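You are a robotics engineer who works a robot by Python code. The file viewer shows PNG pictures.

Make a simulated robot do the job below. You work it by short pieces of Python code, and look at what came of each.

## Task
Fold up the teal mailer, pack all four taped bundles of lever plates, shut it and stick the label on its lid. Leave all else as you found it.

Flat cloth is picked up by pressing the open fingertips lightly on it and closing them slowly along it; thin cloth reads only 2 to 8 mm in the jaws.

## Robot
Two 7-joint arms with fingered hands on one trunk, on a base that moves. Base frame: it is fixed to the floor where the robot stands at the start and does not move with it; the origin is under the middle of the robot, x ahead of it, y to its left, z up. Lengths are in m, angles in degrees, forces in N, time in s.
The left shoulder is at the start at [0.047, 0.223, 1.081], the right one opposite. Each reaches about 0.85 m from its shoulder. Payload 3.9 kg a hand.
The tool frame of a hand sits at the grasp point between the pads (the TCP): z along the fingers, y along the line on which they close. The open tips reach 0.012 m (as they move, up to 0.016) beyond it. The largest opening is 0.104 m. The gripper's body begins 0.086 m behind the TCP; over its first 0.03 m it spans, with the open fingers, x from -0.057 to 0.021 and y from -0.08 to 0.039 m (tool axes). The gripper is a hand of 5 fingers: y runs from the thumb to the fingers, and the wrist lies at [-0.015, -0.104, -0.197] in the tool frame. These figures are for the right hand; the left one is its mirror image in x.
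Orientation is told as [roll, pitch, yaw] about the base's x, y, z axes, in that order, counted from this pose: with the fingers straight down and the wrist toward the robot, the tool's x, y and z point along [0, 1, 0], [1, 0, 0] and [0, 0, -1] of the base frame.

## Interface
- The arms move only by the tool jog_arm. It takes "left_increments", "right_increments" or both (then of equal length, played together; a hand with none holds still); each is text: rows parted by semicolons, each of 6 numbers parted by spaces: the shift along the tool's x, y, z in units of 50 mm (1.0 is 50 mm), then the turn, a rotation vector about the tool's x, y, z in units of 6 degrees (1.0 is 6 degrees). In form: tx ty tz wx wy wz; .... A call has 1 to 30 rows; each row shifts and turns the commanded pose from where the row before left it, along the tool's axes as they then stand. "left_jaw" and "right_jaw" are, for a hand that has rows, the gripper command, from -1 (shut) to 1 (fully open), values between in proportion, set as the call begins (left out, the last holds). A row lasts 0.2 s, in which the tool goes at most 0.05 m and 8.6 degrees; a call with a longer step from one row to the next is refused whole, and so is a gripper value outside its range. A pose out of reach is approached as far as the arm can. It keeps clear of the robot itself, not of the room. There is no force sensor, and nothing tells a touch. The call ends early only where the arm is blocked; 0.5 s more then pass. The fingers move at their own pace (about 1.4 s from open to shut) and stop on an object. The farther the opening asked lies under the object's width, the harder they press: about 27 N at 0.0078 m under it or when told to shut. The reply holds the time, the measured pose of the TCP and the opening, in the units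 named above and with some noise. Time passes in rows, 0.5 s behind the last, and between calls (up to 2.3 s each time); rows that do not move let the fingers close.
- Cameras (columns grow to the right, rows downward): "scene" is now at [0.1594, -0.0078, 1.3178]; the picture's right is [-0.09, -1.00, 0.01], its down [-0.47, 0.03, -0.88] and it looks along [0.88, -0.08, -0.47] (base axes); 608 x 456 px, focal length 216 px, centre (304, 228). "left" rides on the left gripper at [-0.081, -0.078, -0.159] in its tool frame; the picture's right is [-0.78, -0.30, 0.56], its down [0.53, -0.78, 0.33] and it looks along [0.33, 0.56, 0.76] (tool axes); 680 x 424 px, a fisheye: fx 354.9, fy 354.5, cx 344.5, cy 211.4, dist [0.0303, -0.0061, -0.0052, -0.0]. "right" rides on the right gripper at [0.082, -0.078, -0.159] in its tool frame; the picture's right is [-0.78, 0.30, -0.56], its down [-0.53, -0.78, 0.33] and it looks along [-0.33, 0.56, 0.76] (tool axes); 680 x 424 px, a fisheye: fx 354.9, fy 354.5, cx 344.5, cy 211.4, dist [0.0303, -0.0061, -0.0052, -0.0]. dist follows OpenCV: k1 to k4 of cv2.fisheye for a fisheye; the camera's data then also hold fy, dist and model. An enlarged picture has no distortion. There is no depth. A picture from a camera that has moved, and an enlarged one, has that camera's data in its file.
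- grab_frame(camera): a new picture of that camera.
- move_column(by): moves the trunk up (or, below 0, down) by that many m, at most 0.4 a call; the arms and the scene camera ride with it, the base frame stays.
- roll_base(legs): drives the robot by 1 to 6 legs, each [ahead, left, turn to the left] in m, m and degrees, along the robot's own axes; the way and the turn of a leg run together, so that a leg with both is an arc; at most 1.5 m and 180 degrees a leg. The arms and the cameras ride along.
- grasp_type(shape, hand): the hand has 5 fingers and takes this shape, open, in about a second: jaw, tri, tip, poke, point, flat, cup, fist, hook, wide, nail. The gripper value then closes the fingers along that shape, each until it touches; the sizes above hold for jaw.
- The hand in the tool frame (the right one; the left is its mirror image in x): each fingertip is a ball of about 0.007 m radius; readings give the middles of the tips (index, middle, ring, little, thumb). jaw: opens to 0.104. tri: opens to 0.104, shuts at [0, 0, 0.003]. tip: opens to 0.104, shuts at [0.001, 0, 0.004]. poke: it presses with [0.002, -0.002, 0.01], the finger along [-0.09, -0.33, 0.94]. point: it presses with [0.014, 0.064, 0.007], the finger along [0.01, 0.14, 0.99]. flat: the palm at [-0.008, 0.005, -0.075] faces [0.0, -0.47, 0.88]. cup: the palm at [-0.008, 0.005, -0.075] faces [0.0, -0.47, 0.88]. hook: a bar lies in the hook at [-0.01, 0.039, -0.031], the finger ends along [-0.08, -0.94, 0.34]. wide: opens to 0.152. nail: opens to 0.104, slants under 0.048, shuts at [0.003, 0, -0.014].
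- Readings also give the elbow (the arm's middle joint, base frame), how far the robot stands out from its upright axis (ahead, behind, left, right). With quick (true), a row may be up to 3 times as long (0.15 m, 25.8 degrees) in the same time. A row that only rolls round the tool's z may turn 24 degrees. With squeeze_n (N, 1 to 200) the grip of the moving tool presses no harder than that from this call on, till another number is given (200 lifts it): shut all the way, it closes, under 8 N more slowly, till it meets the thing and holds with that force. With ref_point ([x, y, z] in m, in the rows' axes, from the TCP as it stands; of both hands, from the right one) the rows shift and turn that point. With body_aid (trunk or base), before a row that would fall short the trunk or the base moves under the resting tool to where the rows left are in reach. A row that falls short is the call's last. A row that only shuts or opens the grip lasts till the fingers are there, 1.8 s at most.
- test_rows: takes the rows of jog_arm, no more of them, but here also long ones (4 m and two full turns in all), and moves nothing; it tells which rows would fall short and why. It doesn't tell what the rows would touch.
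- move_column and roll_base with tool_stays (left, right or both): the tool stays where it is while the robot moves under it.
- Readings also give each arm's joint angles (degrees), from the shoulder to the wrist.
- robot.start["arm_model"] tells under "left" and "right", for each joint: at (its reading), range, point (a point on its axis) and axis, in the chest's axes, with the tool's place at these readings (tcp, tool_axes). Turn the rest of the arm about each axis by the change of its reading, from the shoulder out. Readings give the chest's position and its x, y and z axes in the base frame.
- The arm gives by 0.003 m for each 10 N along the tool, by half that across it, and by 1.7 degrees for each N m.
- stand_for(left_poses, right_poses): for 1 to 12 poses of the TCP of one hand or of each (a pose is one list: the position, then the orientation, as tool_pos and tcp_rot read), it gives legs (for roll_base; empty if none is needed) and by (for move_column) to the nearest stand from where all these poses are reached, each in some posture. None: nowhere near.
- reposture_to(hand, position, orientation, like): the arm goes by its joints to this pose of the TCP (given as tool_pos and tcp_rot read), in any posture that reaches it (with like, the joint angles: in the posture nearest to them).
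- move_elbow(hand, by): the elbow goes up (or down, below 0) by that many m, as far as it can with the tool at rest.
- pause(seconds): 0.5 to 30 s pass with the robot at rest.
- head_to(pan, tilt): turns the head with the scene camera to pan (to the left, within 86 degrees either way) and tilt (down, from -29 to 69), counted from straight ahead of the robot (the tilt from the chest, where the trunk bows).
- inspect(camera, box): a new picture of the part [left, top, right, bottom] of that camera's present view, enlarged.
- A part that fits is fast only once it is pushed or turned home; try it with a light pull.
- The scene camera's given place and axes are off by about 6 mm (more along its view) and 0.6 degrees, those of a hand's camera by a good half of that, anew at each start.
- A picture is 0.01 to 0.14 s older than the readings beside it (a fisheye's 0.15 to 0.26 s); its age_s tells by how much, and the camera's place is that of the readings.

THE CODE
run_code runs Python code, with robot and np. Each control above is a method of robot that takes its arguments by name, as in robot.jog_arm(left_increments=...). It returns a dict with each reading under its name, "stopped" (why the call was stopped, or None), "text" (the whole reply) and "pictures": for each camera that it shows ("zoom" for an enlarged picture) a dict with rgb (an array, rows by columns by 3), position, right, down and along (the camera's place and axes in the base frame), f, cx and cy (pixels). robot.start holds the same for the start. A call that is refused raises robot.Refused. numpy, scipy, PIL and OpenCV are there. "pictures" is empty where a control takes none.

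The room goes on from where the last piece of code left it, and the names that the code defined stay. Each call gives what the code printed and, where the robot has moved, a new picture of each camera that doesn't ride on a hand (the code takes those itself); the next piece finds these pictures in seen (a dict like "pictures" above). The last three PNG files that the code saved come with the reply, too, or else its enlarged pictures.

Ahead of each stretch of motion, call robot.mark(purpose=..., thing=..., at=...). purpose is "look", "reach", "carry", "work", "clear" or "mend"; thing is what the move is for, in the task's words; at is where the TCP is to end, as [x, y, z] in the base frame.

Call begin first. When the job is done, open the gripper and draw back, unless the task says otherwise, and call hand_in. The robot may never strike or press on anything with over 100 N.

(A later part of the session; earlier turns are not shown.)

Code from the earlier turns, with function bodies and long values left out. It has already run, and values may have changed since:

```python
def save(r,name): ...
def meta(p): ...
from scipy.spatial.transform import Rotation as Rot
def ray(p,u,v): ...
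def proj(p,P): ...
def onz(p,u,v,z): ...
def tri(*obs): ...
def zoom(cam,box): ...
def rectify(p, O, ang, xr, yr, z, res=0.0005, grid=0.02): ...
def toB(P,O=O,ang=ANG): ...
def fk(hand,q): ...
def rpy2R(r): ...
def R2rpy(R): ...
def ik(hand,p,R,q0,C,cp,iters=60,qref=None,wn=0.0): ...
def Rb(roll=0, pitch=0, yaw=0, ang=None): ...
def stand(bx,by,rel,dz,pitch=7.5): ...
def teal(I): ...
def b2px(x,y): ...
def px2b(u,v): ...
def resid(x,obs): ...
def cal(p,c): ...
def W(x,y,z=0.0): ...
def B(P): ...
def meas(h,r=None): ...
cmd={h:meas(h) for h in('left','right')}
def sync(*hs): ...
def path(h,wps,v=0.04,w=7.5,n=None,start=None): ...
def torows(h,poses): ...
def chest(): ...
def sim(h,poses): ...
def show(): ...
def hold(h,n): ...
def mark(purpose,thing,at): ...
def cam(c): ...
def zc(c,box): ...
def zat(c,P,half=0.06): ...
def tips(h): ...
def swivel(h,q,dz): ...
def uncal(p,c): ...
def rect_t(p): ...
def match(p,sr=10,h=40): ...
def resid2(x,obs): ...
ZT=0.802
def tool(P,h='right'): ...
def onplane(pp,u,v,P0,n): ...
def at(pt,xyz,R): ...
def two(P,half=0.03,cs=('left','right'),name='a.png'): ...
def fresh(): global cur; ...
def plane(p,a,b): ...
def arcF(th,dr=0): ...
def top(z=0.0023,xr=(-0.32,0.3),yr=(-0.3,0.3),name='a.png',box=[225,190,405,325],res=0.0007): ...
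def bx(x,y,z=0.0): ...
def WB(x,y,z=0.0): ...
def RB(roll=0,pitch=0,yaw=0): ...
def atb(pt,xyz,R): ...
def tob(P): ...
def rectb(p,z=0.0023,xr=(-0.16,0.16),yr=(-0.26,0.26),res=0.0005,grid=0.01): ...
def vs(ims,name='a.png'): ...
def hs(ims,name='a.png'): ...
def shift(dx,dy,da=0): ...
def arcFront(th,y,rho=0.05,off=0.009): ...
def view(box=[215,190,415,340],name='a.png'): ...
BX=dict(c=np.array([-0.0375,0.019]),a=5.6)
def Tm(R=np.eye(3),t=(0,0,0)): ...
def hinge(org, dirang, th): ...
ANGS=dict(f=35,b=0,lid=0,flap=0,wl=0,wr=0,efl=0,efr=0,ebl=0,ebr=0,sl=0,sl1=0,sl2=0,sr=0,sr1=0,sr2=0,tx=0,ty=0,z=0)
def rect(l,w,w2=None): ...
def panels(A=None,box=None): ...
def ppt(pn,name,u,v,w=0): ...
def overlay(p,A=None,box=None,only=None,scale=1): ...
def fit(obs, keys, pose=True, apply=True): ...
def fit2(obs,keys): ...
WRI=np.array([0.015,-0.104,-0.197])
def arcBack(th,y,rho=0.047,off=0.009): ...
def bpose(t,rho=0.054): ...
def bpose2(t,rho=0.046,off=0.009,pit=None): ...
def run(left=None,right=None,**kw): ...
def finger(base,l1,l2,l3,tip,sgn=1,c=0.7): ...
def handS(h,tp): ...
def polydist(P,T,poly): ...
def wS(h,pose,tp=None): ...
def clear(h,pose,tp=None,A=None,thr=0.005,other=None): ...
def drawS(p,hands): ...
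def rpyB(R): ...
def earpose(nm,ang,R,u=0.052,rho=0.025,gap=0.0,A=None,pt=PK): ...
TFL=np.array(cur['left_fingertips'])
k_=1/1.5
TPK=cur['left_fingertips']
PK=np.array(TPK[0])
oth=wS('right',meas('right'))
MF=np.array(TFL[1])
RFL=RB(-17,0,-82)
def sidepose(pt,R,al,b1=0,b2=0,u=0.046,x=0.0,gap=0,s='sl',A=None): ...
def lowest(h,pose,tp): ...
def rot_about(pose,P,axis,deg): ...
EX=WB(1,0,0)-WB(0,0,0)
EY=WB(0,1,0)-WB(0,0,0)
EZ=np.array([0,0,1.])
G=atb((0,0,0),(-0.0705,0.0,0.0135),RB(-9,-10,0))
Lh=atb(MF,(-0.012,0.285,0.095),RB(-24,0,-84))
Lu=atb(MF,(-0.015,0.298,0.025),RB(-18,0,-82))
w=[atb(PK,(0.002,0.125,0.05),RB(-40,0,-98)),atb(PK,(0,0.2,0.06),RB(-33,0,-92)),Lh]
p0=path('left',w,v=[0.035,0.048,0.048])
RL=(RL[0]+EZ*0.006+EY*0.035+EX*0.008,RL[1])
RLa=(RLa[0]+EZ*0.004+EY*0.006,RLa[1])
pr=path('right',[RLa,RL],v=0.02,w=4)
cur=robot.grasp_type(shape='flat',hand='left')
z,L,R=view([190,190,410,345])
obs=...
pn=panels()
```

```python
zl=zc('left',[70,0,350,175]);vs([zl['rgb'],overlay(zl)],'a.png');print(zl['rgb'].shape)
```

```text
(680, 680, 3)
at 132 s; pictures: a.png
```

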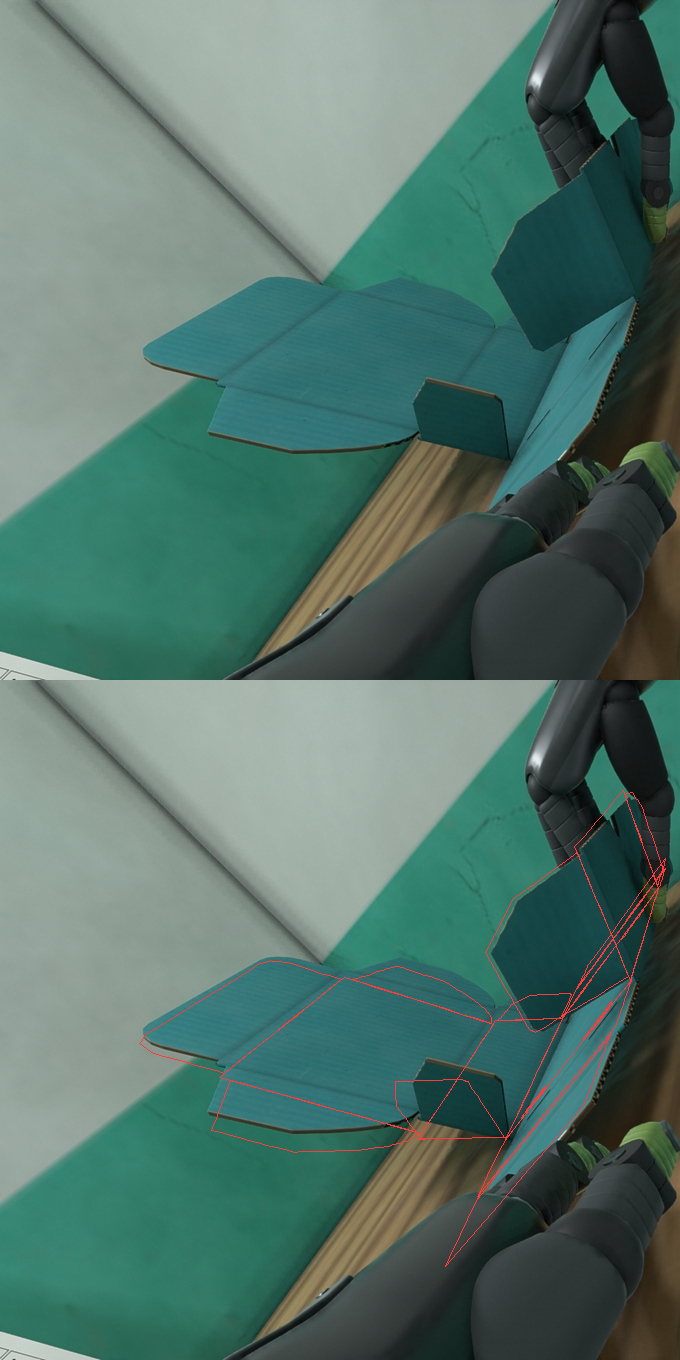

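```python
o3=[(zl,509,461,'base',0.0685,0.107),(zl,420,438,'ebl',0,-0.062),(zl,428,381,'ebl',0.0635,-0.046),(zl,502,399,'ebl',0.0635,-0.004),(zl,210,432,'wl',0.055,-0.108),(zl,220,384,'lid',0.133,0.097),(zl,635,298,'base',-0.0685,0.107),(zl,492,273,'efl',0.0635,0.046),(zl,540,349,'efl',0.0635,0.004),(zl,580,173,'efl',0,0.062),(zl,560,458,'sl2',0.0625,0.063)]
ANGS.update(b=65,lid=-5)
fit2(obs[:-1]+o3[:-1],['tx','ty','z','sl','sr','f','b','lid','efl','ebl','ebr']);print(BX)
pn=panels();print([B(ppt(pn,'sl2',0.0625,v)).round(3) for v in(-0.063,0,0.063)],[B(ppt(pn,'sr2',0.0625,v)).round(3) for v in(-0.063,0,0.063)])
vs([overlay(z,scale=1.5),overlay(zl)],'a.png')
```

```text
shift [-1.  -0.1  0.4] {'tx': 0.804, 'ty': 13.111, 'z': 0.017, 'sl': 1.618, 'sr': 2.871, 'f': 64.315, 'b': 63.871, 'lid': -3.014, 'efl': 62.642, 'ebl': 64.302, 'ebr': -6.001} res [0.8 0.5 1.8 4.1 3.3 2.4 4.2 1.  3.  1.7 1.3 2.4 1.  1.  1.7 2.4 1.  0.7 1.  1.7 1.  1.5 2.5 2.4 2.  1.7 4.  0.7]
{'c': array([-0.0756,  0.0034]), 'a': np.float64(3.863256033876434)}
[array([-0.029,  0.248,  0.012]), array([-0.09 ,  0.244,  0.026]), array([-0.151,  0.24 ,  0.04 ])] [array([-0.12 , -0.242,  0.036]), array([-0.059, -0.237,  0.022]), array([ 0.003, -0.233,  0.008])]
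at 132 s; pictures: a.png
```

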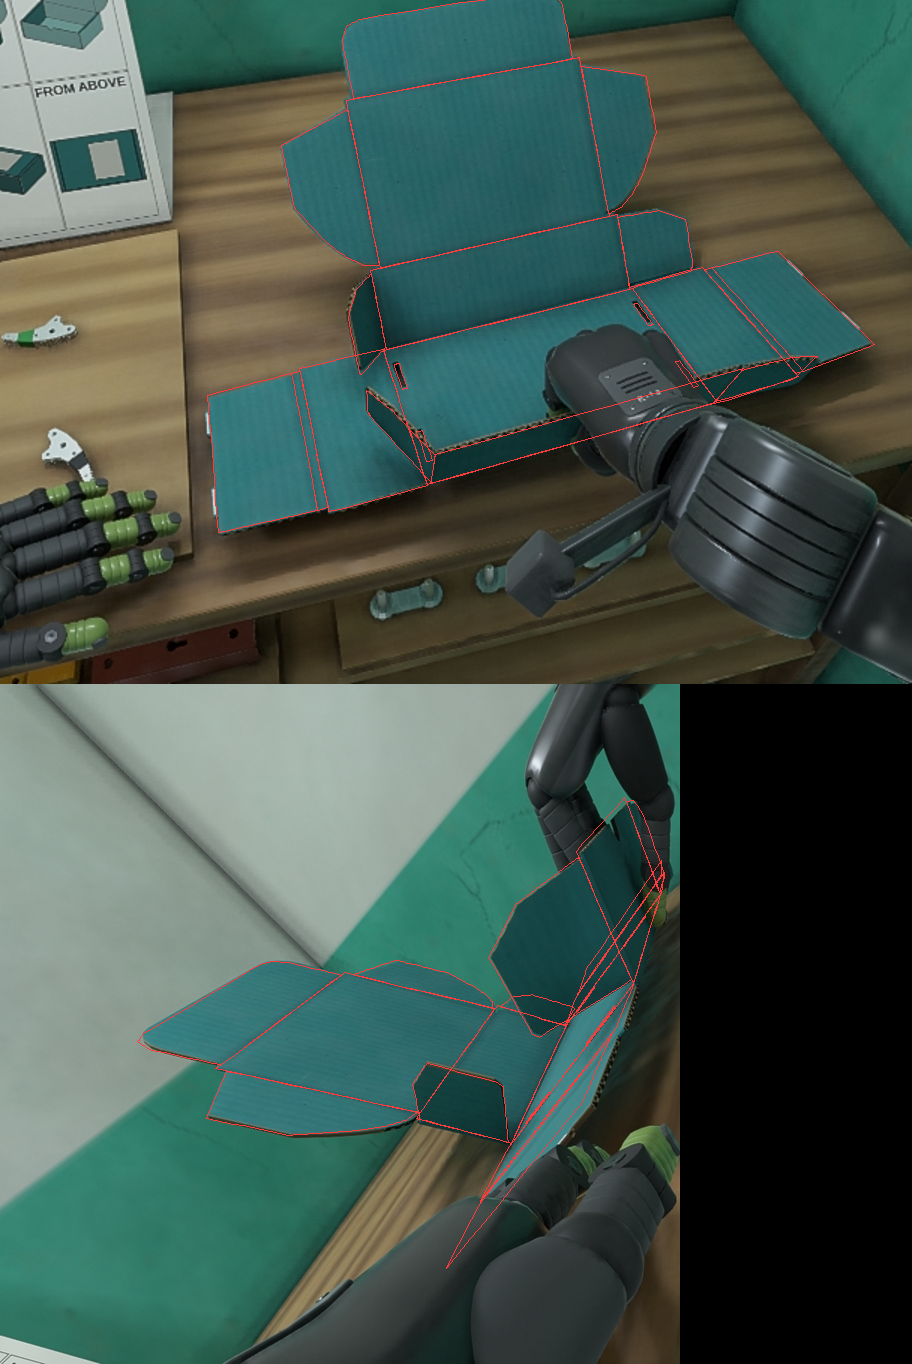

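```python
TFL=np.array(cur['left_fingertips']);MF=TFL[1]
Rl=cmd['left'][1];e0=meas('left')[0]-cmd['left'][0]
s1=at(MF,(-0.135,0.25,0.0145),Rl);s2=at(MF,(-0.135,0.22,0.0125),Rl)
for s in(s1,s2): print(clear('left',s,TFL,None,0.004),lowest('left',s,TFL)[:4])
pin=path('left',[s1,s2],v=0.02,n=4)
Gd=(W(-0.1425,0.0015,0.0135),G[1]);Gp=(W(-0.1435,0.001,0.005),G[1])
BX.update(c=np.array([-0.074,0.006]),a=5.0);ANGS.update(tx=0,ty=0,z=0,sl=0,sr=0,ebr=0,f=77,b=70,lid=-6)
RFL=RB(-18,0,-80)
up=[sidepose(MF,RFL,a,u=0.043,x=x) for a,x in((12,-0.043),(18,-0.04))]
up2=[sidepose(MF,RFL,a,u=0.046,x=x) for a,x in((30,-0.033),(45,-0.024),(60,-0.014),(75,-0.006))]
pl=pin+path('left',up,n=4,start=s2)+path('left',up2,v=0.028,start=up[-1])
pr=hold('right',4)+path('right',[Gd,Gp],n=4)
sim('left',pl);sim('right',pr)
mark('work','left side wall of the teal mailer',up2[-1][0])
run(pl,pr)
z,L,R=view([190,190,410,345]);vs([overlay(z,{**ANGS,'sl':75},scale=1.5)],'a.png')
```

```text
['board-r3 -17'] [(7, 'm3', [-0.135, 0.25]), (8, 'r3', [-0.117, 0.265]), (9, 't2', [-0.199, 0.315]), (10, 't1', [-0.199, 0.352])]
['sl2-r2 0', 'sl2-r3 0', 'board-l3 -15'] [(5, 'm3', [-0.135, 0.22]), (6, 'r3', [-0.117, 0.235]), (7, 't2', [-0.199, 0.285]), (8, 't1', [-0.199, 0.322])]
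left n 14 end q [ 20.  45. -30. 114.  81. -58. -35.] maxerr 0.0001 q6min -58.0 elbow Y min 0.598 z min 0.163
right n 8 end q [ 16.  35. -49. 126.  -4. -77.  43.] maxerr 0.0002 q6min -78.0 elbow Y min -0.258 z min 0.120
left B [-0.1305  0.2425  0.0652] err mm [-0.1  2.4  1.2] deg 0.2 w 0.0958 q [19.7, 45.1, -29.4, 115.1, 81.3, -57.9, -35.1] elb [-0.37  0.6   0.16]
right B [-0.1415  0.002   0.0128] err mm [2.  1.  7.8] deg 1.3 w 0.0 q [15.3, 35.2, -48.6, 127.5, -4.5, -76.5, 42.4] elb [-0.46 -0.25  0.12]
at 136 s; pictures: scene, b.png, a.png
```

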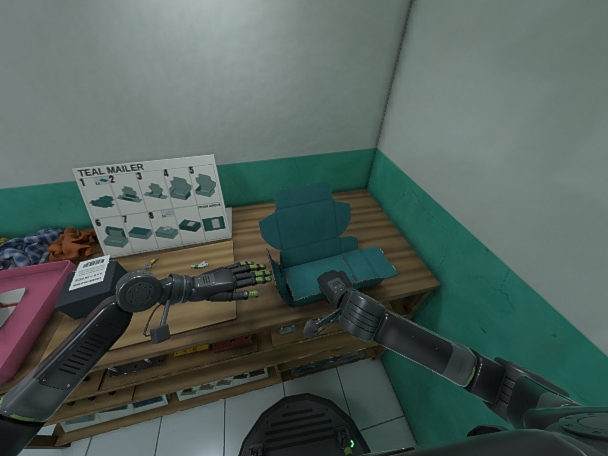

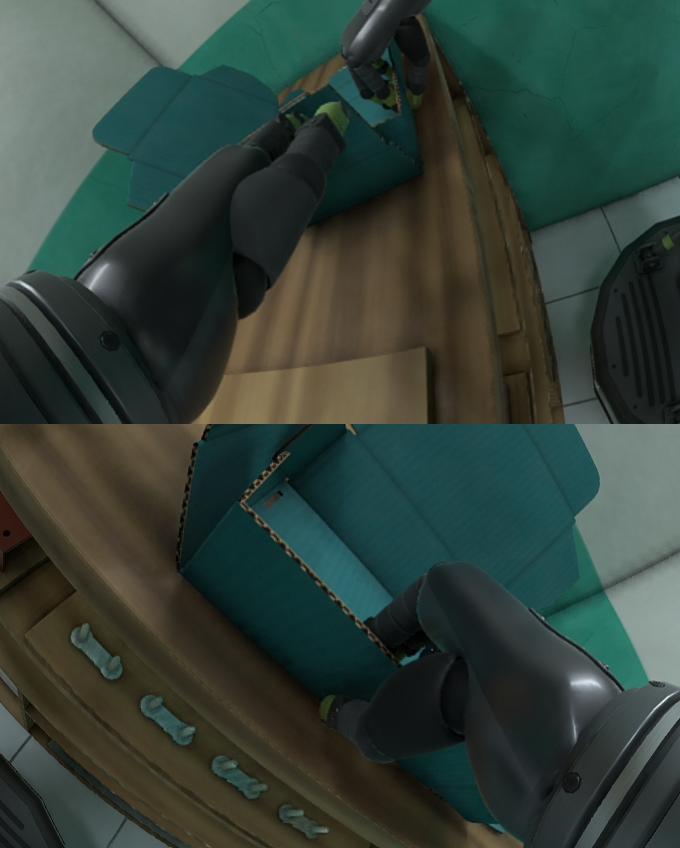

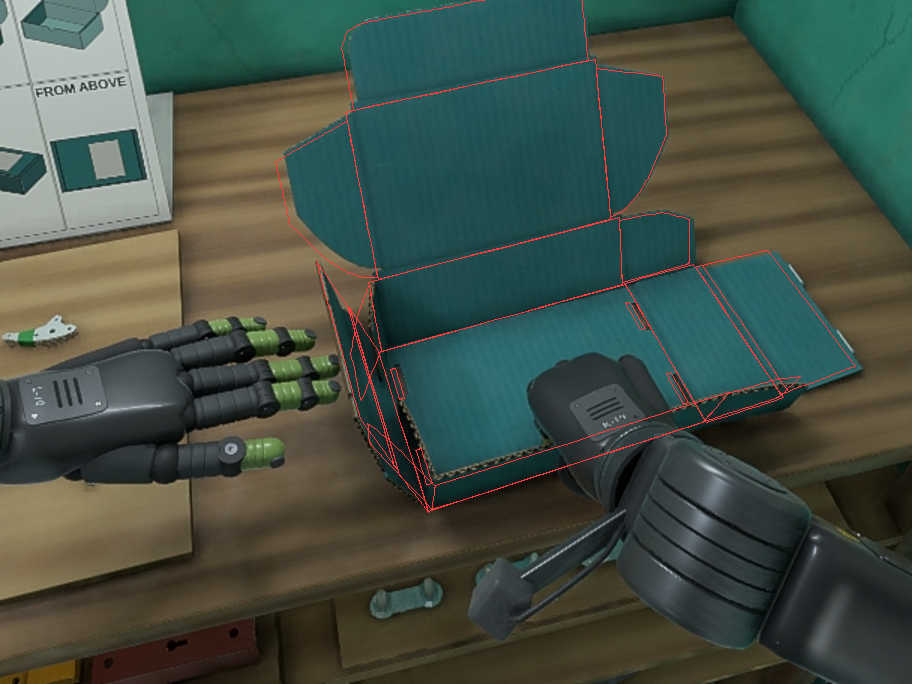

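```python
ANGS.update(sl=75,efl=78,ebl=78)
obs=[(z,430*k_,512*k_,'base',-0.0685,0.107),(z,775*k_,252*k_,'sr2',0.0625,0.063),(z,862*k_,372*k_,'sr2',0.0625,-0.063),(z,399*k_,385*k_,'base',0.036,0.1005),(z,639*k_,316*k_,'base',0.036,-0.1005),(z,317*k_,262*k_,'sl2',0.0625,-0.063),(z,349*k_,110*k_,'lid',0.133,0.097),(z,596*k_,60*k_,'lid',0.133,-0.097),(z,436*k_,480*k_,'f',0.0645,-0.1045),
(R,181,148,'base',-0.0685,0.107),(R,243,80,'f',0.0645,-0.1045),(R,288,29,'efl',0.039,0.059),(R,272,74,'base',0.036,0.1005),(L,422,173,'base',-0.0685,0.107)]
fit2(obs,['sl','f','b','efl']);print(BX)
vs([overlay(z,scale=1.5)],'a.png');vs([overlay(L,scale=1.5),overlay(R,scale=1.5)],'b.png');print([tob(t).round(3) for t in tips('left')],tob(meas('right')[0]),rpyB(cmd['right'][1]))
```

```text
shift [-1.  -2.1 -0.8] {'sl': 73.849, 'f': 79.446, 'b': 67.793, 'efl': 85.101} res [1.1 1.6 1.5 2.  1.1 0.9 1.2 1.7 0.4 1.6 1.3 3.8 0.5 2.6]
{'c': array([-0.075 ,  0.0039]), 'a': np.float64(4.217610956210105)}
[array([-0.032,  0.158,  0.118]), array([-0.008,  0.153,  0.111]), array([0.013, 0.164, 0.115]), array([0.03 , 0.192, 0.119]), array([-0.067,  0.196,  0.129])] [-0.0665  0.003   0.0128] [ -8.3 -10.6   4. ]
at 136 s; pictures: a.png, b.png
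```

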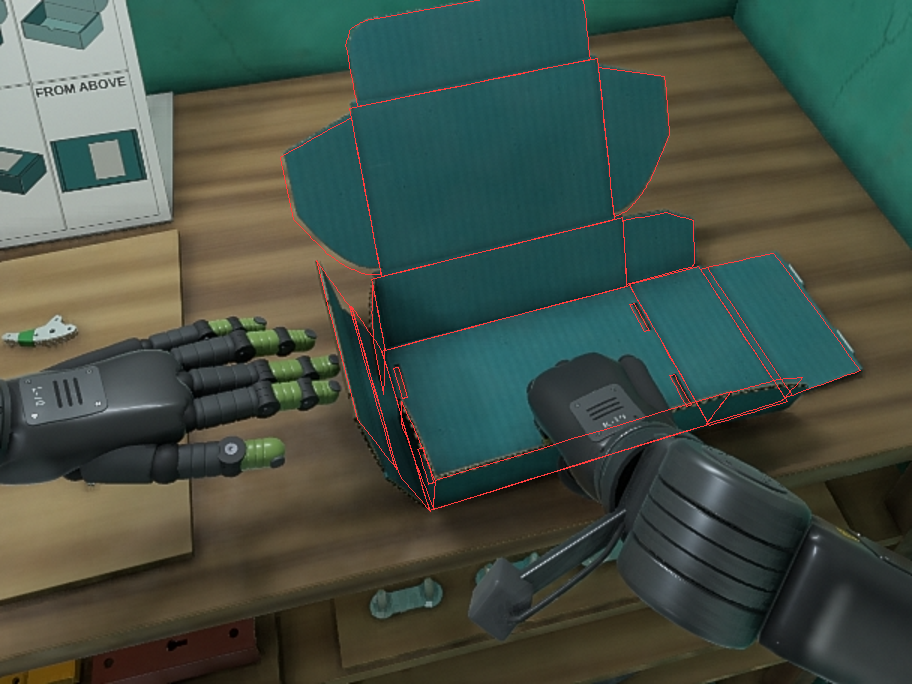

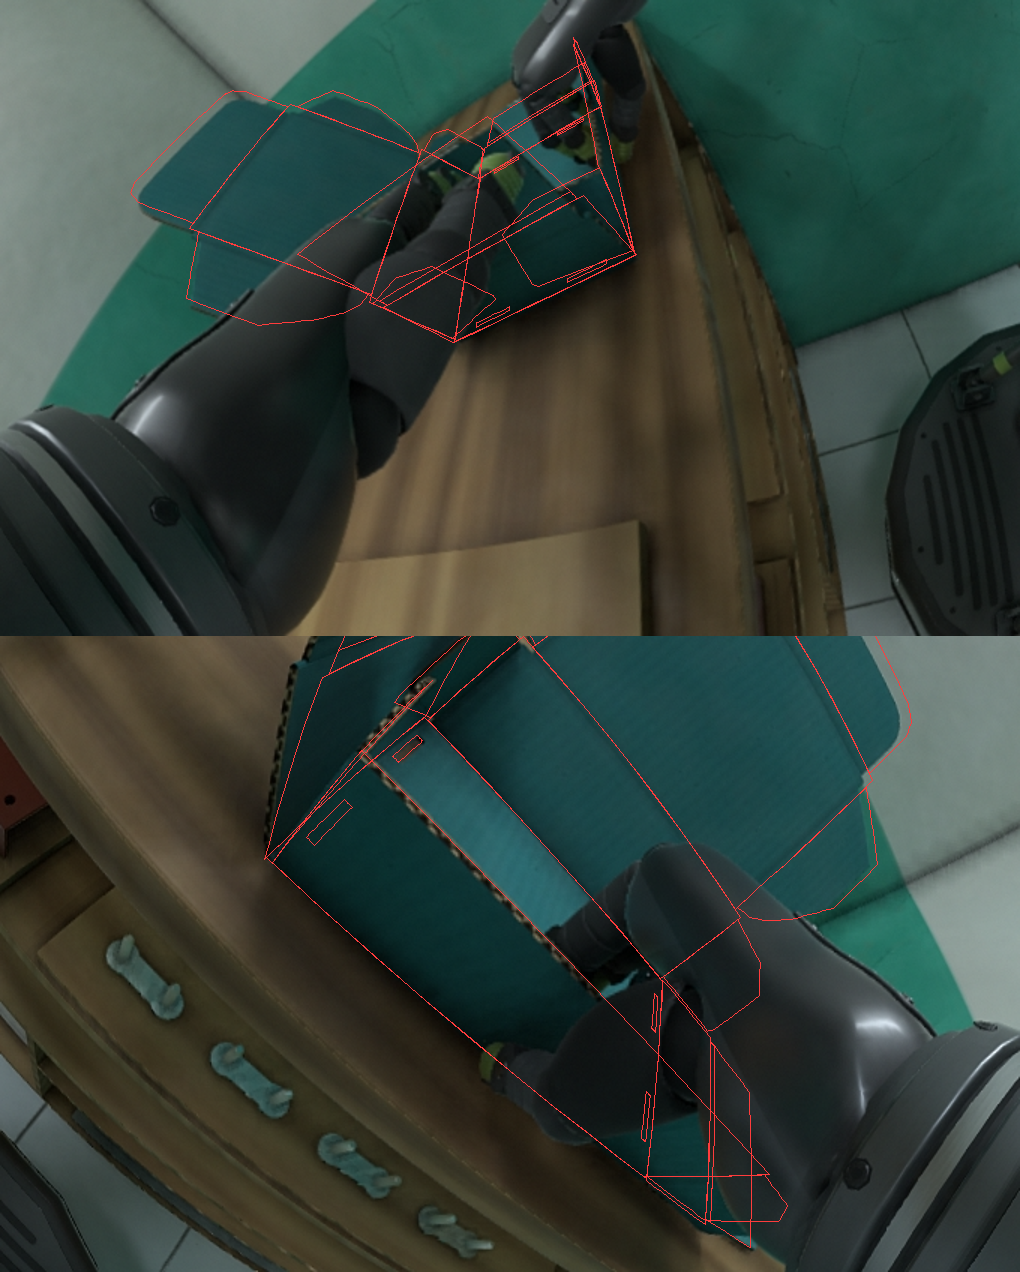

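```python
off=cmd['right'][0]-meas('right')[0]
Rr=rot_about(cmd['right'],WB(-0.0685,0,0.004)+off,WB(0,1,0)-WB(0,0,0),9)
Rr=rot_about(Rr,Rr[0],EZ,-2)
pr=path('right',[Rr],n=3)
pl=path('left',[sidepose(MF,RB(-18,0,-86),87,u=0.05,x=-0.002)],n=3)
sim('left',pl);sim('right',pr)
mark('work','left side wall of the teal mailer',pl[-1][0])
run(pl,pr)
cur=robot.grasp_type(shape='jaw',hand='left');print(cur['stopped'],cur['left_fingertips'])
z,L,R=view([215,200,385,328]);vs([overlay(z,{**ANGS,'sl':65,'f':87},scale=1.5)],'a.png');print([tob(t).round(3) for t in tips('left')])
```

```text
left n 3 end q [ 27.  40. -33. 109.  84. -63. -42.] maxerr 0.0000 q6min -63.0 elbow Y min 0.572 z min 0.159
right n 3 end q [ 20.  31. -47. 123.   6. -86.  39.] maxerr 0.0000 q6min -86.0 elbow Y min -0.239 z min 0.117
left B [-0.1102  0.2206  0.0714] err mm [ 1.6  2.  -1.6] deg 0.2 w 0.0958 q [27.0, 40.1, -32.7, 108.9, 84.2, -62.7, -42.0] elb [-0.34  0.57  0.16]
right B [-0.1384  0.0027  0.0139] err mm [3.7 1.6 9.3] deg 1.4 w 0.0 q [21.0, 32.2, -47.3, 124.7, 6.2, -85.6, 39.9] elb [-0.43 -0.23  0.12]
None [[-0.0054, 0.0595, 0.0019], [0.0098, 0.0659, 0.0027], [0.028, 0.0673, -0.003], [0.0444, 0.0599, -0.021], [-0.011, -0.0519, 0.0037]]
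[array([-0.02 ,  0.161,  0.09 ]), array([-0.005,  0.155,  0.091]), array([0.014, 0.157, 0.096]), array([0.03 , 0.171, 0.111]), array([-0.033,  0.265,  0.054])]
at 139 s; pictures: scene, b.png, a.png
```

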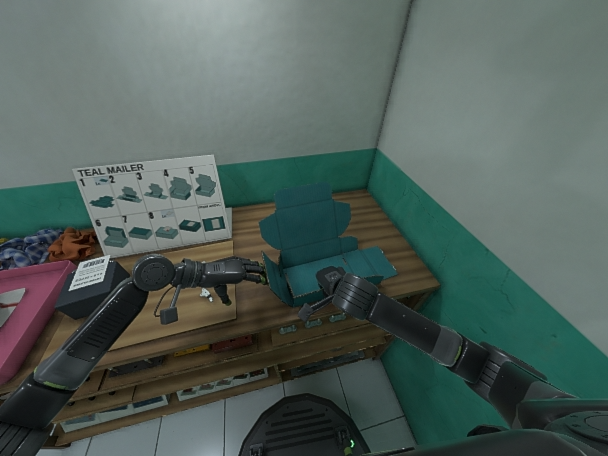

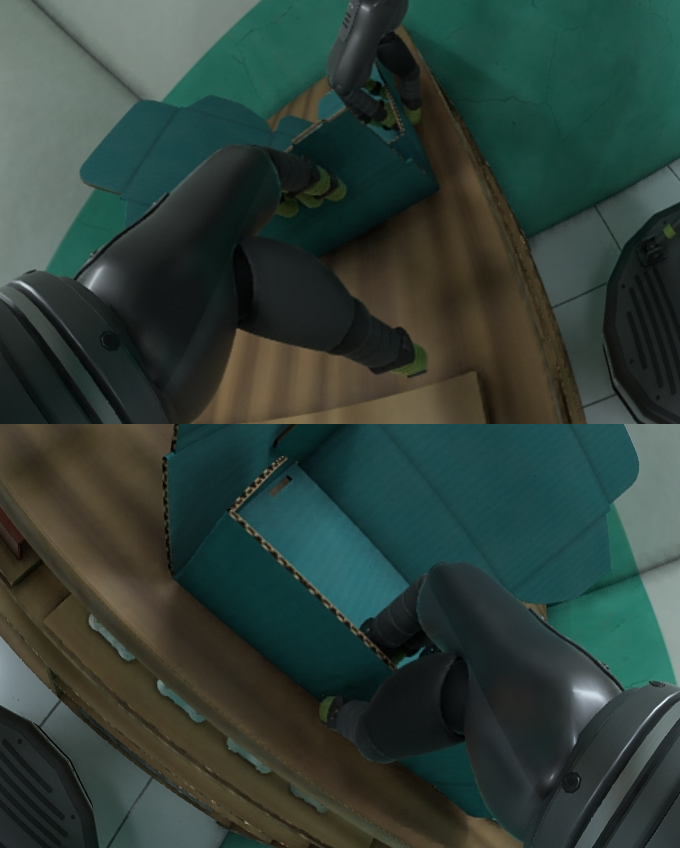

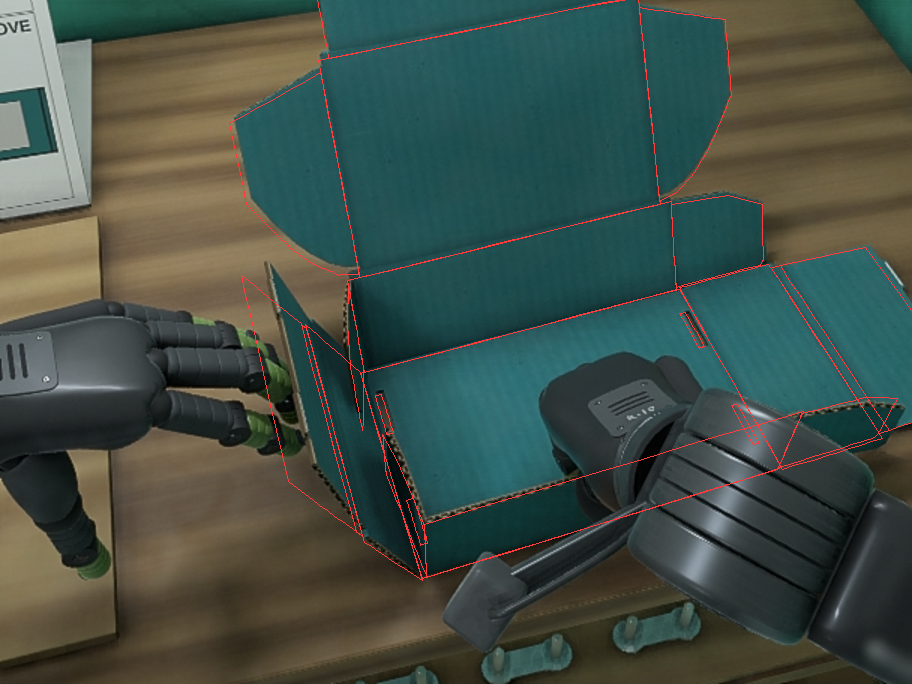

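```python
ANGS.update(f=88,efl=90,ebl=90)
def JT(w,h='left'):
    y=w/2+0.007;t=np.array([[0.006,y,0.004],[-0.011,y,0.004],[-0.0275,y+0.001,0],[-0.0425,y+0.002,-0.015],[0,-y-0.001,0.003]])
    if h=='left':t[:,0]*=-1
    return t
def FB(w): return np.array([0,w/2+0.007,0.004])
oth=wS('right',meas('right'))
st=[(84,6,-20,-88),(92,22,-20,-90),(92,45,-20,-90),(91,68,-20,-90),(89,92,-20,-90)]
wp=[sidepose(FB(0.058),RB(r,0,y),al,b1,u=0.044,x=0.004) for al,b1,r,y in st]
for p,(al,b1,r,y) in zip(wp,st): print(tob(p[0]+p[1]@FB(0.058)).round(3),tob(p[0]+p[1]@JT(0.058)[4]).round(3),clear('left',p,JT(0.058),{'sl':al,'sl1':b1},0.008,oth))
pl=path('left',wp,v=[0.03,0.015,0.018,0.018,0.018]);sim('left',pl)
mark('work','left inner wall of the teal mailer',wp[-1][0])
run(pl,left_jaw=-1+2*0.058/0.104)
z,L,R=view([225,205,375,318]);vs([overlay(z,{**ANGS,'sl':89,'sl1':92},scale=1.5)],'a.png');print([tob(t).round(3) for t in tips('left')])
```

```text
[0.004 0.123 0.118] [0.001 0.192 0.094] ['sl2-m2 -8', 'sl2-m3 -8']
[0.004 0.093 0.118] [0.004 0.162 0.094] ['sl2-m2 -1', 'sl2-m3 -1']
[0.004 0.074 0.109] [0.004 0.143 0.085] ['sl2-i3 0', 'sl2-m3 0']
[0.004 0.062 0.094] [0.004 0.131 0.07 ] ['sl2-i3 0', 'sl2-m3 0']
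[0.004 0.057 0.076] [0.004 0.126 0.052] ['sl2-i3 0', 'sl2-m3 0']
left n 9 end q [ 38.  22. -43.  94.  76. -61. -42.] maxerr 0.0001 q6min -66.0 elbow Y min 0.474 z min 0.144
left B [-0.0757  0.0981  0.076 ] err mm [2.1 1.5 8.5] deg 1.6 w 0.0595 q [37.7, 22.0, -41.8, 95.2, 76.7, -60.9, -41.6] elb [-0.28  0.48  0.15]
right B [-0.1384  0.0026  0.0139] err mm [3.7 1.5 9.3] deg 1.3 w 0.0 q [21.0, 32.2, -47.3, 124.6, 6.1, -85.5, 39.9] elb [-0.43 -0.23  0.12]
[array([0.   , 0.057, 0.086]), array([0.018, 0.06 , 0.086]), array([0.033, 0.06 , 0.089]), array([0.049, 0.062, 0.102]), array([0.006, 0.127, 0.059])]
at 141 s; pictures: scene, b.png, a.png
```

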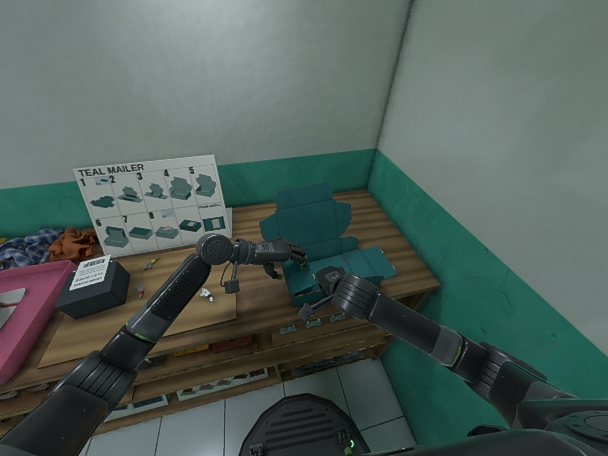

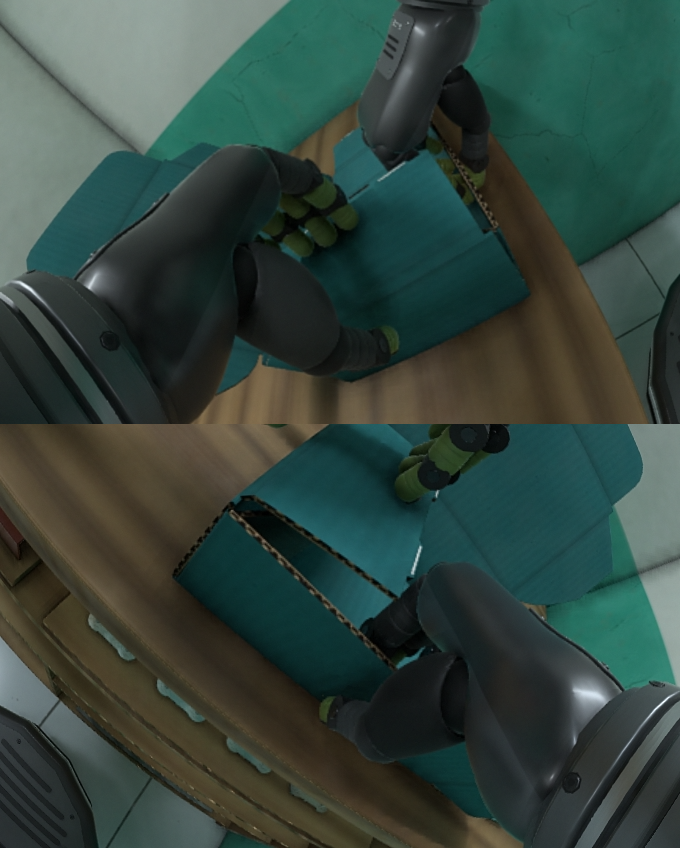

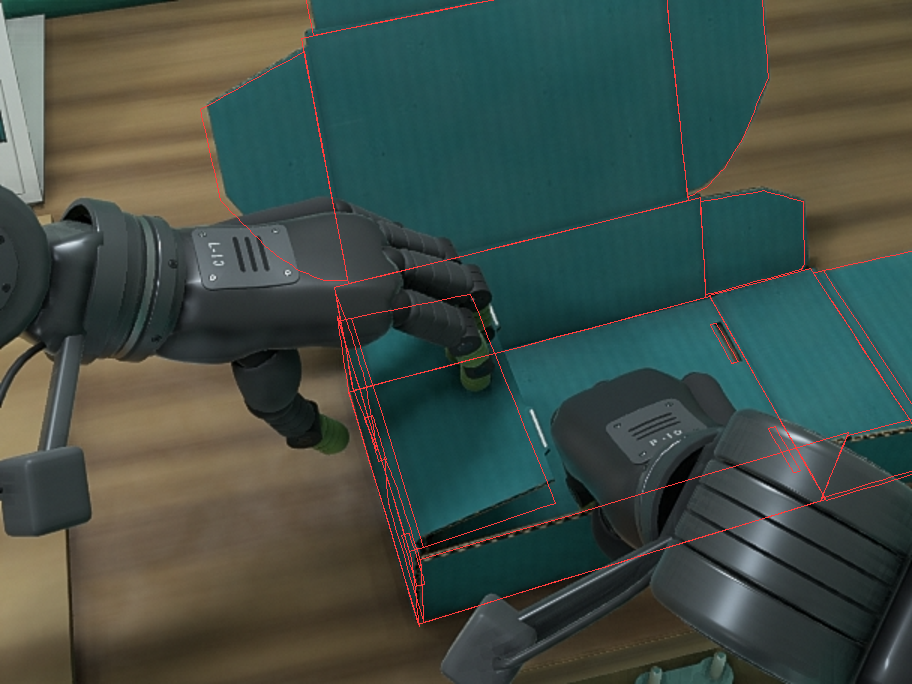

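```python
z1=zat('left',WB(0.068,0.105,0.06),0.04);z2=zat('right',WB(-0.05,0.095,0.06),0.04);z3=zat('left',WB(-0.065,0.1,0.06),0.035);z4=zat('right',WB(0.05,0.08,0.05),0.05)
vs([np.hstack([z1['rgb'],z2['rgb']]),np.hstack([z3['rgb'],z4['rgb']])],'a.png')
```

```text
at 142 s; pictures: a.png
```

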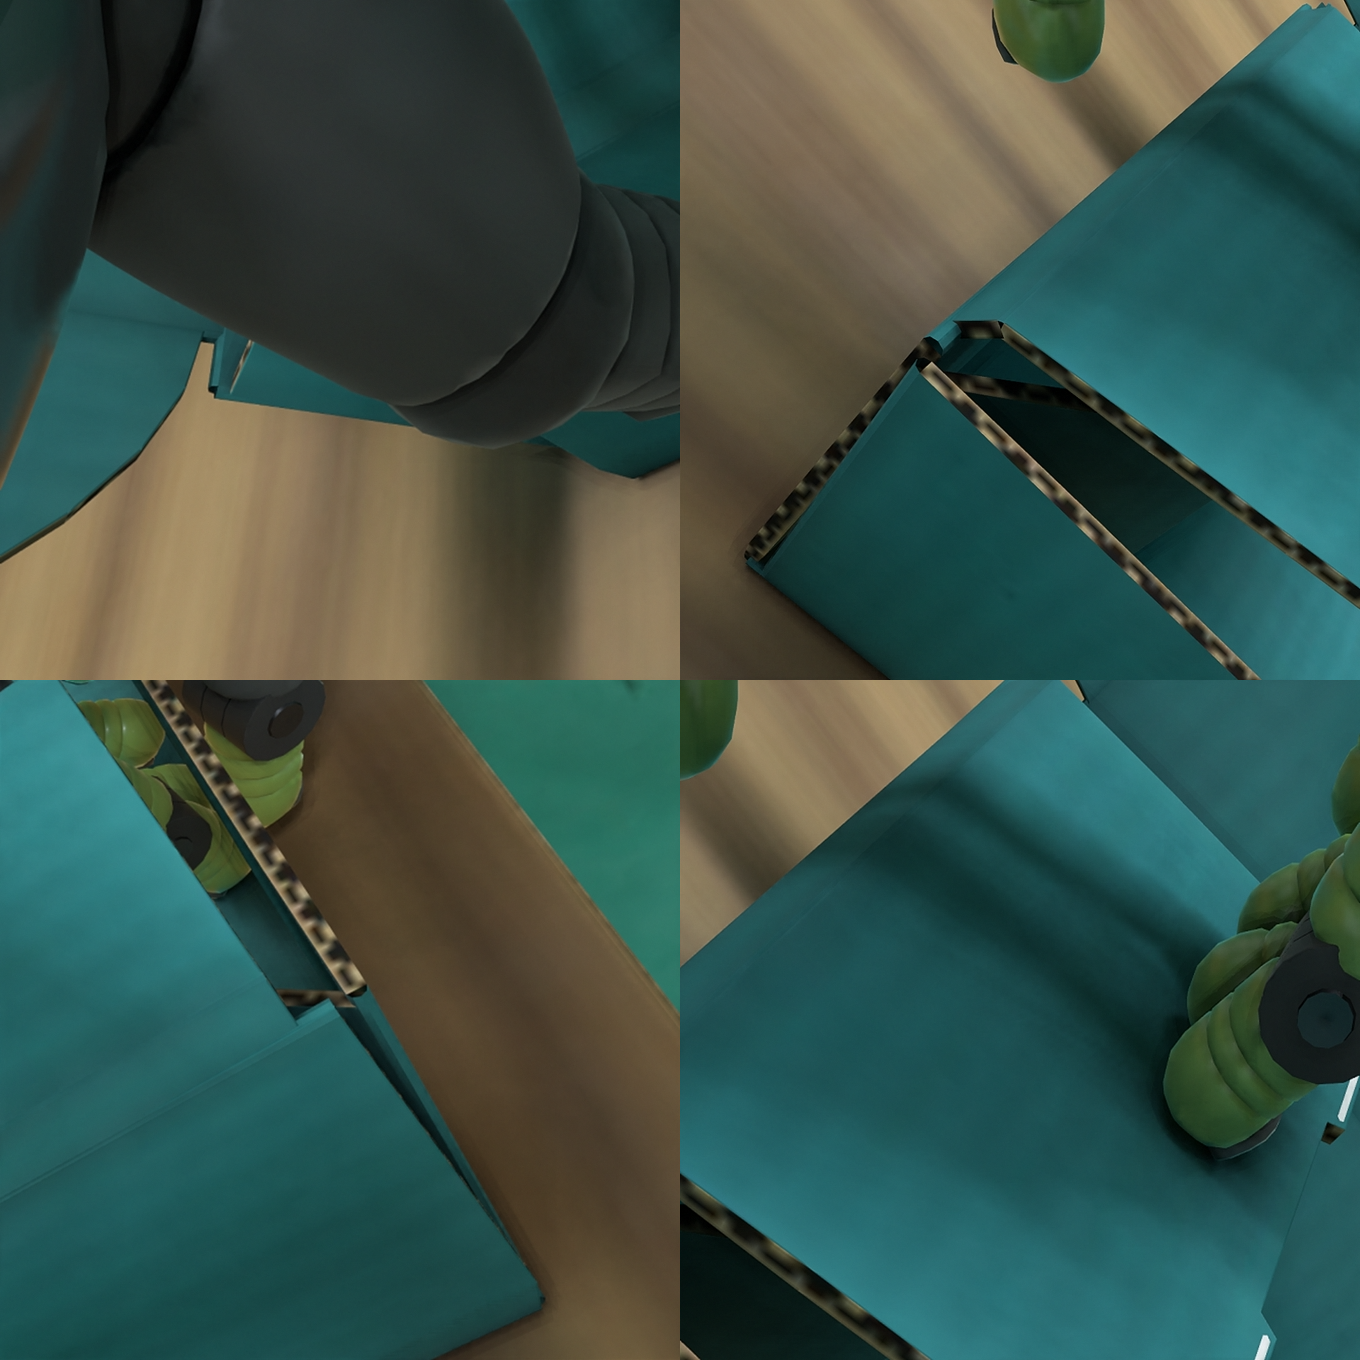

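```python
def onX(p,u,v,X):
    o,d=ray(p,u,v);n=WB(1,0,0)-WB(0,0,0);t=(WB(X,0,0)-o)@n/(d@n);return tob(o+t*d).round(4)
def onY(p,u,v,Y):
    o,d=ray(p,u,v);n=WB(0,1,0)-WB(0,0,0);t=(WB(0,Y,0)-o)@n/(d@n);return tob(o+t*d).round(4)
def onZ(p,u,v,Z):
    o,d=ray(p,u,v);t=(ZT+Z-o[2])/d[2];return tob(o+t*d).round(4)
def tri2(*obs):
    A=np.zeros((3,3));b=np.zeros(3);rs=[]
    for p,u,v in obs:
        o,d=ray(p,u,v);M=np.eye(3)-np.outer(d,d);A+=M;b+=M@o;rs.append((o,M))
    P=np.linalg.solve(A,b);return tob(P).round(4),[round(1000*np.linalg.norm(M@(P-o)),1) for o,M in rs]
print('wall top',tri2((z2,925-680,366),(z3,358,992-680)))
print('base corner',tri2((z2,750-680,565),(z3,543,1303-680)))
print('H1 corner',tri2((z2,928-680,338),(z3,335,1003-680)))
print('bridge start',tri2((z2,955-680,321),(z3,297,1022-680)))
print('panel front tip',tri2((z,553*k_,481*k_),(L,428,150)))
for uv in((955,321),(1000,321),(1180,458),(1359,592)): print(onX(z2,uv[0]-680,uv[1],-0.065))
print('ear top',[onZ(z2,u-680,v,0.063) for u,v in((950,380),(1090,405))],[onZ(z3,u,v-680,0.063) for u,v in((345,1000),(282,996))])
for a,b1,b2 in((92,80,0),(92,25,55)): print(clear('right',meas('right'),None,{'sl':a,'sl1':b1,'sl2':b2},0.015))
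print(tob(cam('right')['position']))
```

```text
wall top (array([-0.0711,  0.1057,  0.0651]), [np.float64(0.1), np.float64(0.1)])
base corner (array([-0.067 ,  0.1081, -0.0007]), [np.float64(0.1), np.float64(0.1)])
H1 corner (array([-0.0688,  0.1072,  0.0666]), [np.float64(0.4), np.float64(0.4)])
bridge start (array([-0.0642,  0.1067,  0.0668]), [np.float64(0.2), np.float64(0.2)])
panel front tip (array([-0.0615,  0.0405,  0.0825]), [np.float64(0.5), np.float64(0.5)])
[-0.065   0.1068  0.0673]
[-0.065   0.1033  0.0722]
[-0.065   0.0795  0.0771]
[-0.065   0.0533  0.0829]
ear top [array([-0.0681,  0.1031,  0.063 ]), array([-0.0541,  0.0895,  0.063 ])] [array([-0.0694,  0.1038,  0.063 ]), array([-0.0639,  0.0987,  0.063 ])]
['base-i3 -0', 'base-t3 3', 'f-t3 -6', 'f-i3 2', 'sl2-i1 5', 'sl2-palm 6', 'table-i3 2']
['base-i3 -0', 'base-t3 3', 'f-t3 -6', 'f-i3 2', 'sl2-palm 6', 'sl2-i1 7', 'table-i3 2']
[-0.155   0.0982  0.1545]
at 142 s; pictures: none, as the robot has not moved
```

```python
z5=zat('left',WB(0.088,0.105,0.062),0.018);z6=zc('scene',[270,235,330,280])
ANGS.update(sl=90.5,sl1=35,sl2=43,efl=133,f=88,b=67)
vs([np.hstack([z5['rgb'],overlay(z5,only=['b','ebl','sl','lid'])]),np.hstack([z6['rgb'],overlay(z6,only=['b','ebl','sl','lid'])])],'a.png')
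print(cur['text'])
```

```text
time_s: 141.1
left_tool_pos: [0.6515, 0.1244, 0.878]
left_tcp_rot: [0.3, -21.6, -69.9]
left_gripper_width: 0.0595
left_shape: jaw
left_fingertips: [[-0.0062, 0.0377, 0.0045], [0.0112, 0.0353, 0.0032], [0.0265, 0.0367, 0.0006], [0.0425, 0.0392, -0.012], [-0.0001, -0.037, 0.0033]]
left_joint angles: [37.7, 22.0, -41.8, 95.2, 76.7, -60.9, -41.6]
left_elbow: [0.3537, 0.4324, 0.9487]
right_tool_pos: [0.617, 0.0155, 0.8159]
right_tcp_rot: [-7.7, -2.1, 23.6]
right_gripper_width: 0.0
right_shape: jaw
right_fingertips: [[0.0053, 0.0035, 0.0043], [-0.01, 0.0026, 0.0026], [-0.0273, 0.0033, -0.0006], [-0.0428, 0.0012, -0.0114], [-0.001, -0.0089, 0.0021]]
right_joint angles: [21.0, 32.2, -47.3, 124.6, 6.1, -85.5, 39.9]
right_elbow: [0.4039, -0.2892, 0.9225]
left joints allow a turn about the tool's z of: [150.0, -110.0]
trunk travel left (down, up): [-0.302, 0.089]
robot x, y, heading: [0.2053, 0.0644, 10.9]
stands out: [0.507, 0.367, 0.412, 0.461]
chest position: [0.1842, 0.0632, 1.1871]
chest axes: [[0.9826, 0.1839, -0.0278], [-0.184, 0.9829, -0.0012], [0.0271, 0.0063, 0.9996]]
head pan, tilt: [-8.0, 42.1]
at 142 s; pictures: a.png
```

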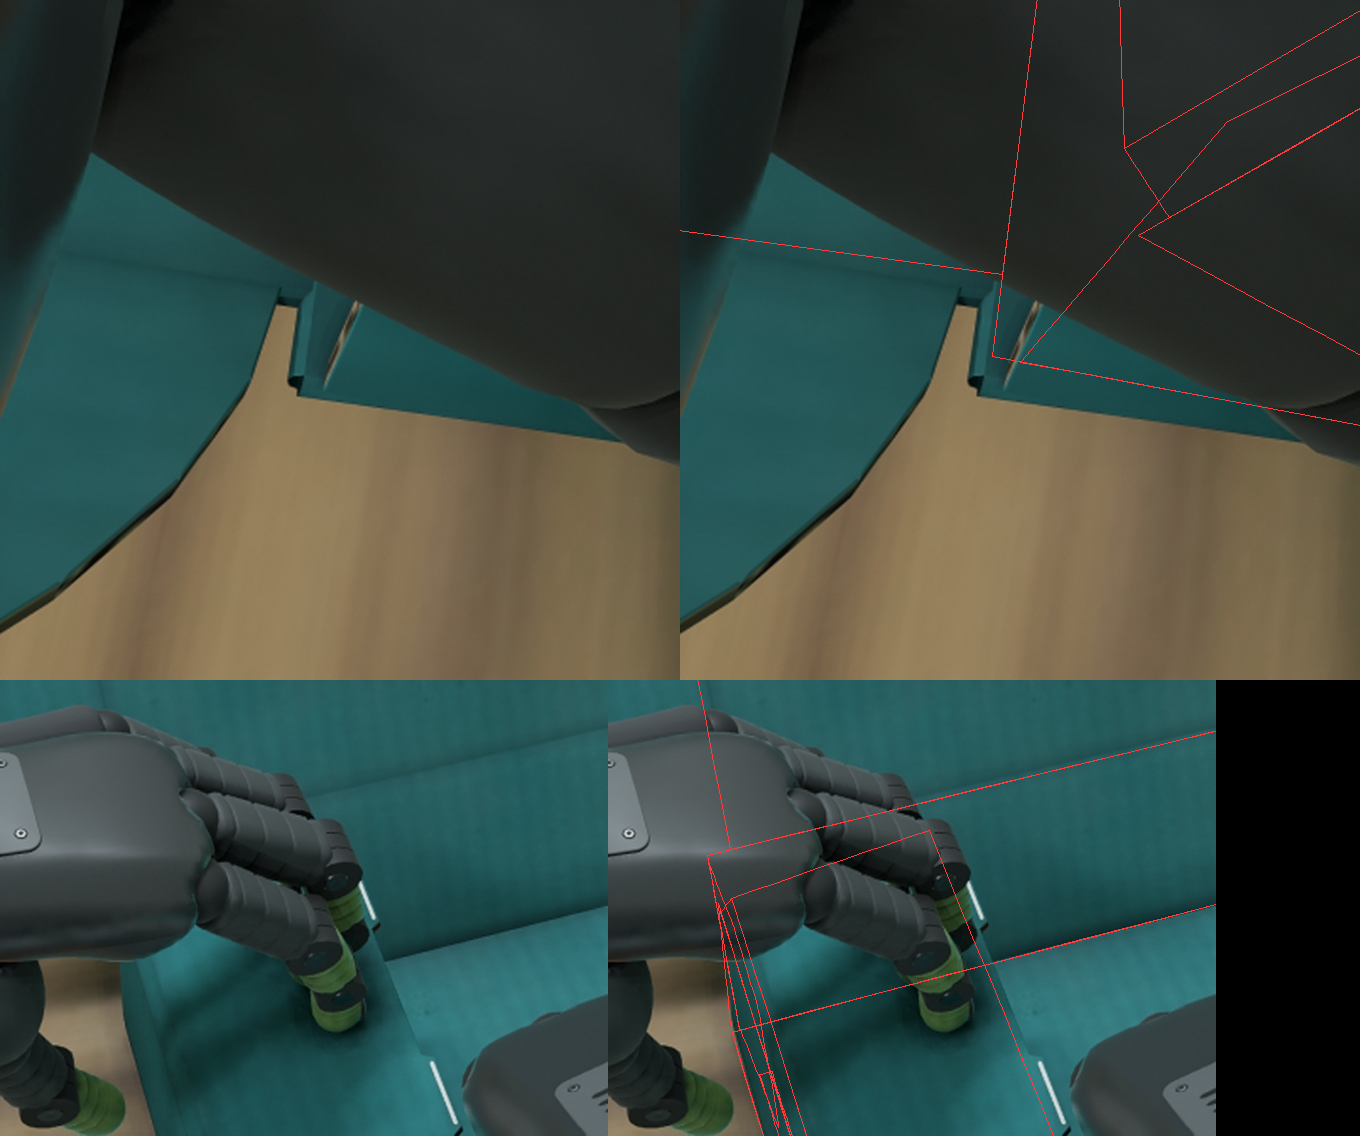

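```python
p,Rl=cmd['left']
E1=(p+EZ*0.0075+(WB(0,0.005,0)-WB(0,0,0)),Rl)
mark('mend','left inner wall of the teal mailer (ease the pressure)',E1[0])
run(path('left',[E1],n=2))
z,L,R=view([225,205,375,318]);z2=zat('right',WB(-0.05,0.095,0.06),0.04);z3=zat('left',WB(-0.065,0.1,0.06),0.035);z5=zat('left',WB(0.088,0.105,0.062),0.018)
vs([np.hstack([z2['rgb'],z3['rgb']]),np.hstack([z5['rgb'][:456],z['rgb']])],'a.png');print([tob(t).round(3) for t in tips('left')])
```

```text
left B [-0.0765  0.1033  0.0791] err mm [1.7 1.7 4.1] deg 0.9 w 0.0603 q [37.7, 23.0, -41.5, 96.4, 76.7, -61.6, -40.7] elb [-0.28  0.48  0.14]
right B [-0.1383  0.0026  0.0139] err mm [3.8 1.5 9.3] deg 1.4 w 0.0 q [21.0, 32.2, -47.3, 124.7, 6.2, -85.6, 39.9] elb [-0.43 -0.23  0.12]
[array([0.   , 0.065, 0.088]), array([0.018, 0.062, 0.087]), array([0.033, 0.065, 0.092]), array([0.048, 0.067, 0.104]), array([0.006, 0.133, 0.063])]
at 144 s; pictures: scene, b.png, a.png
```

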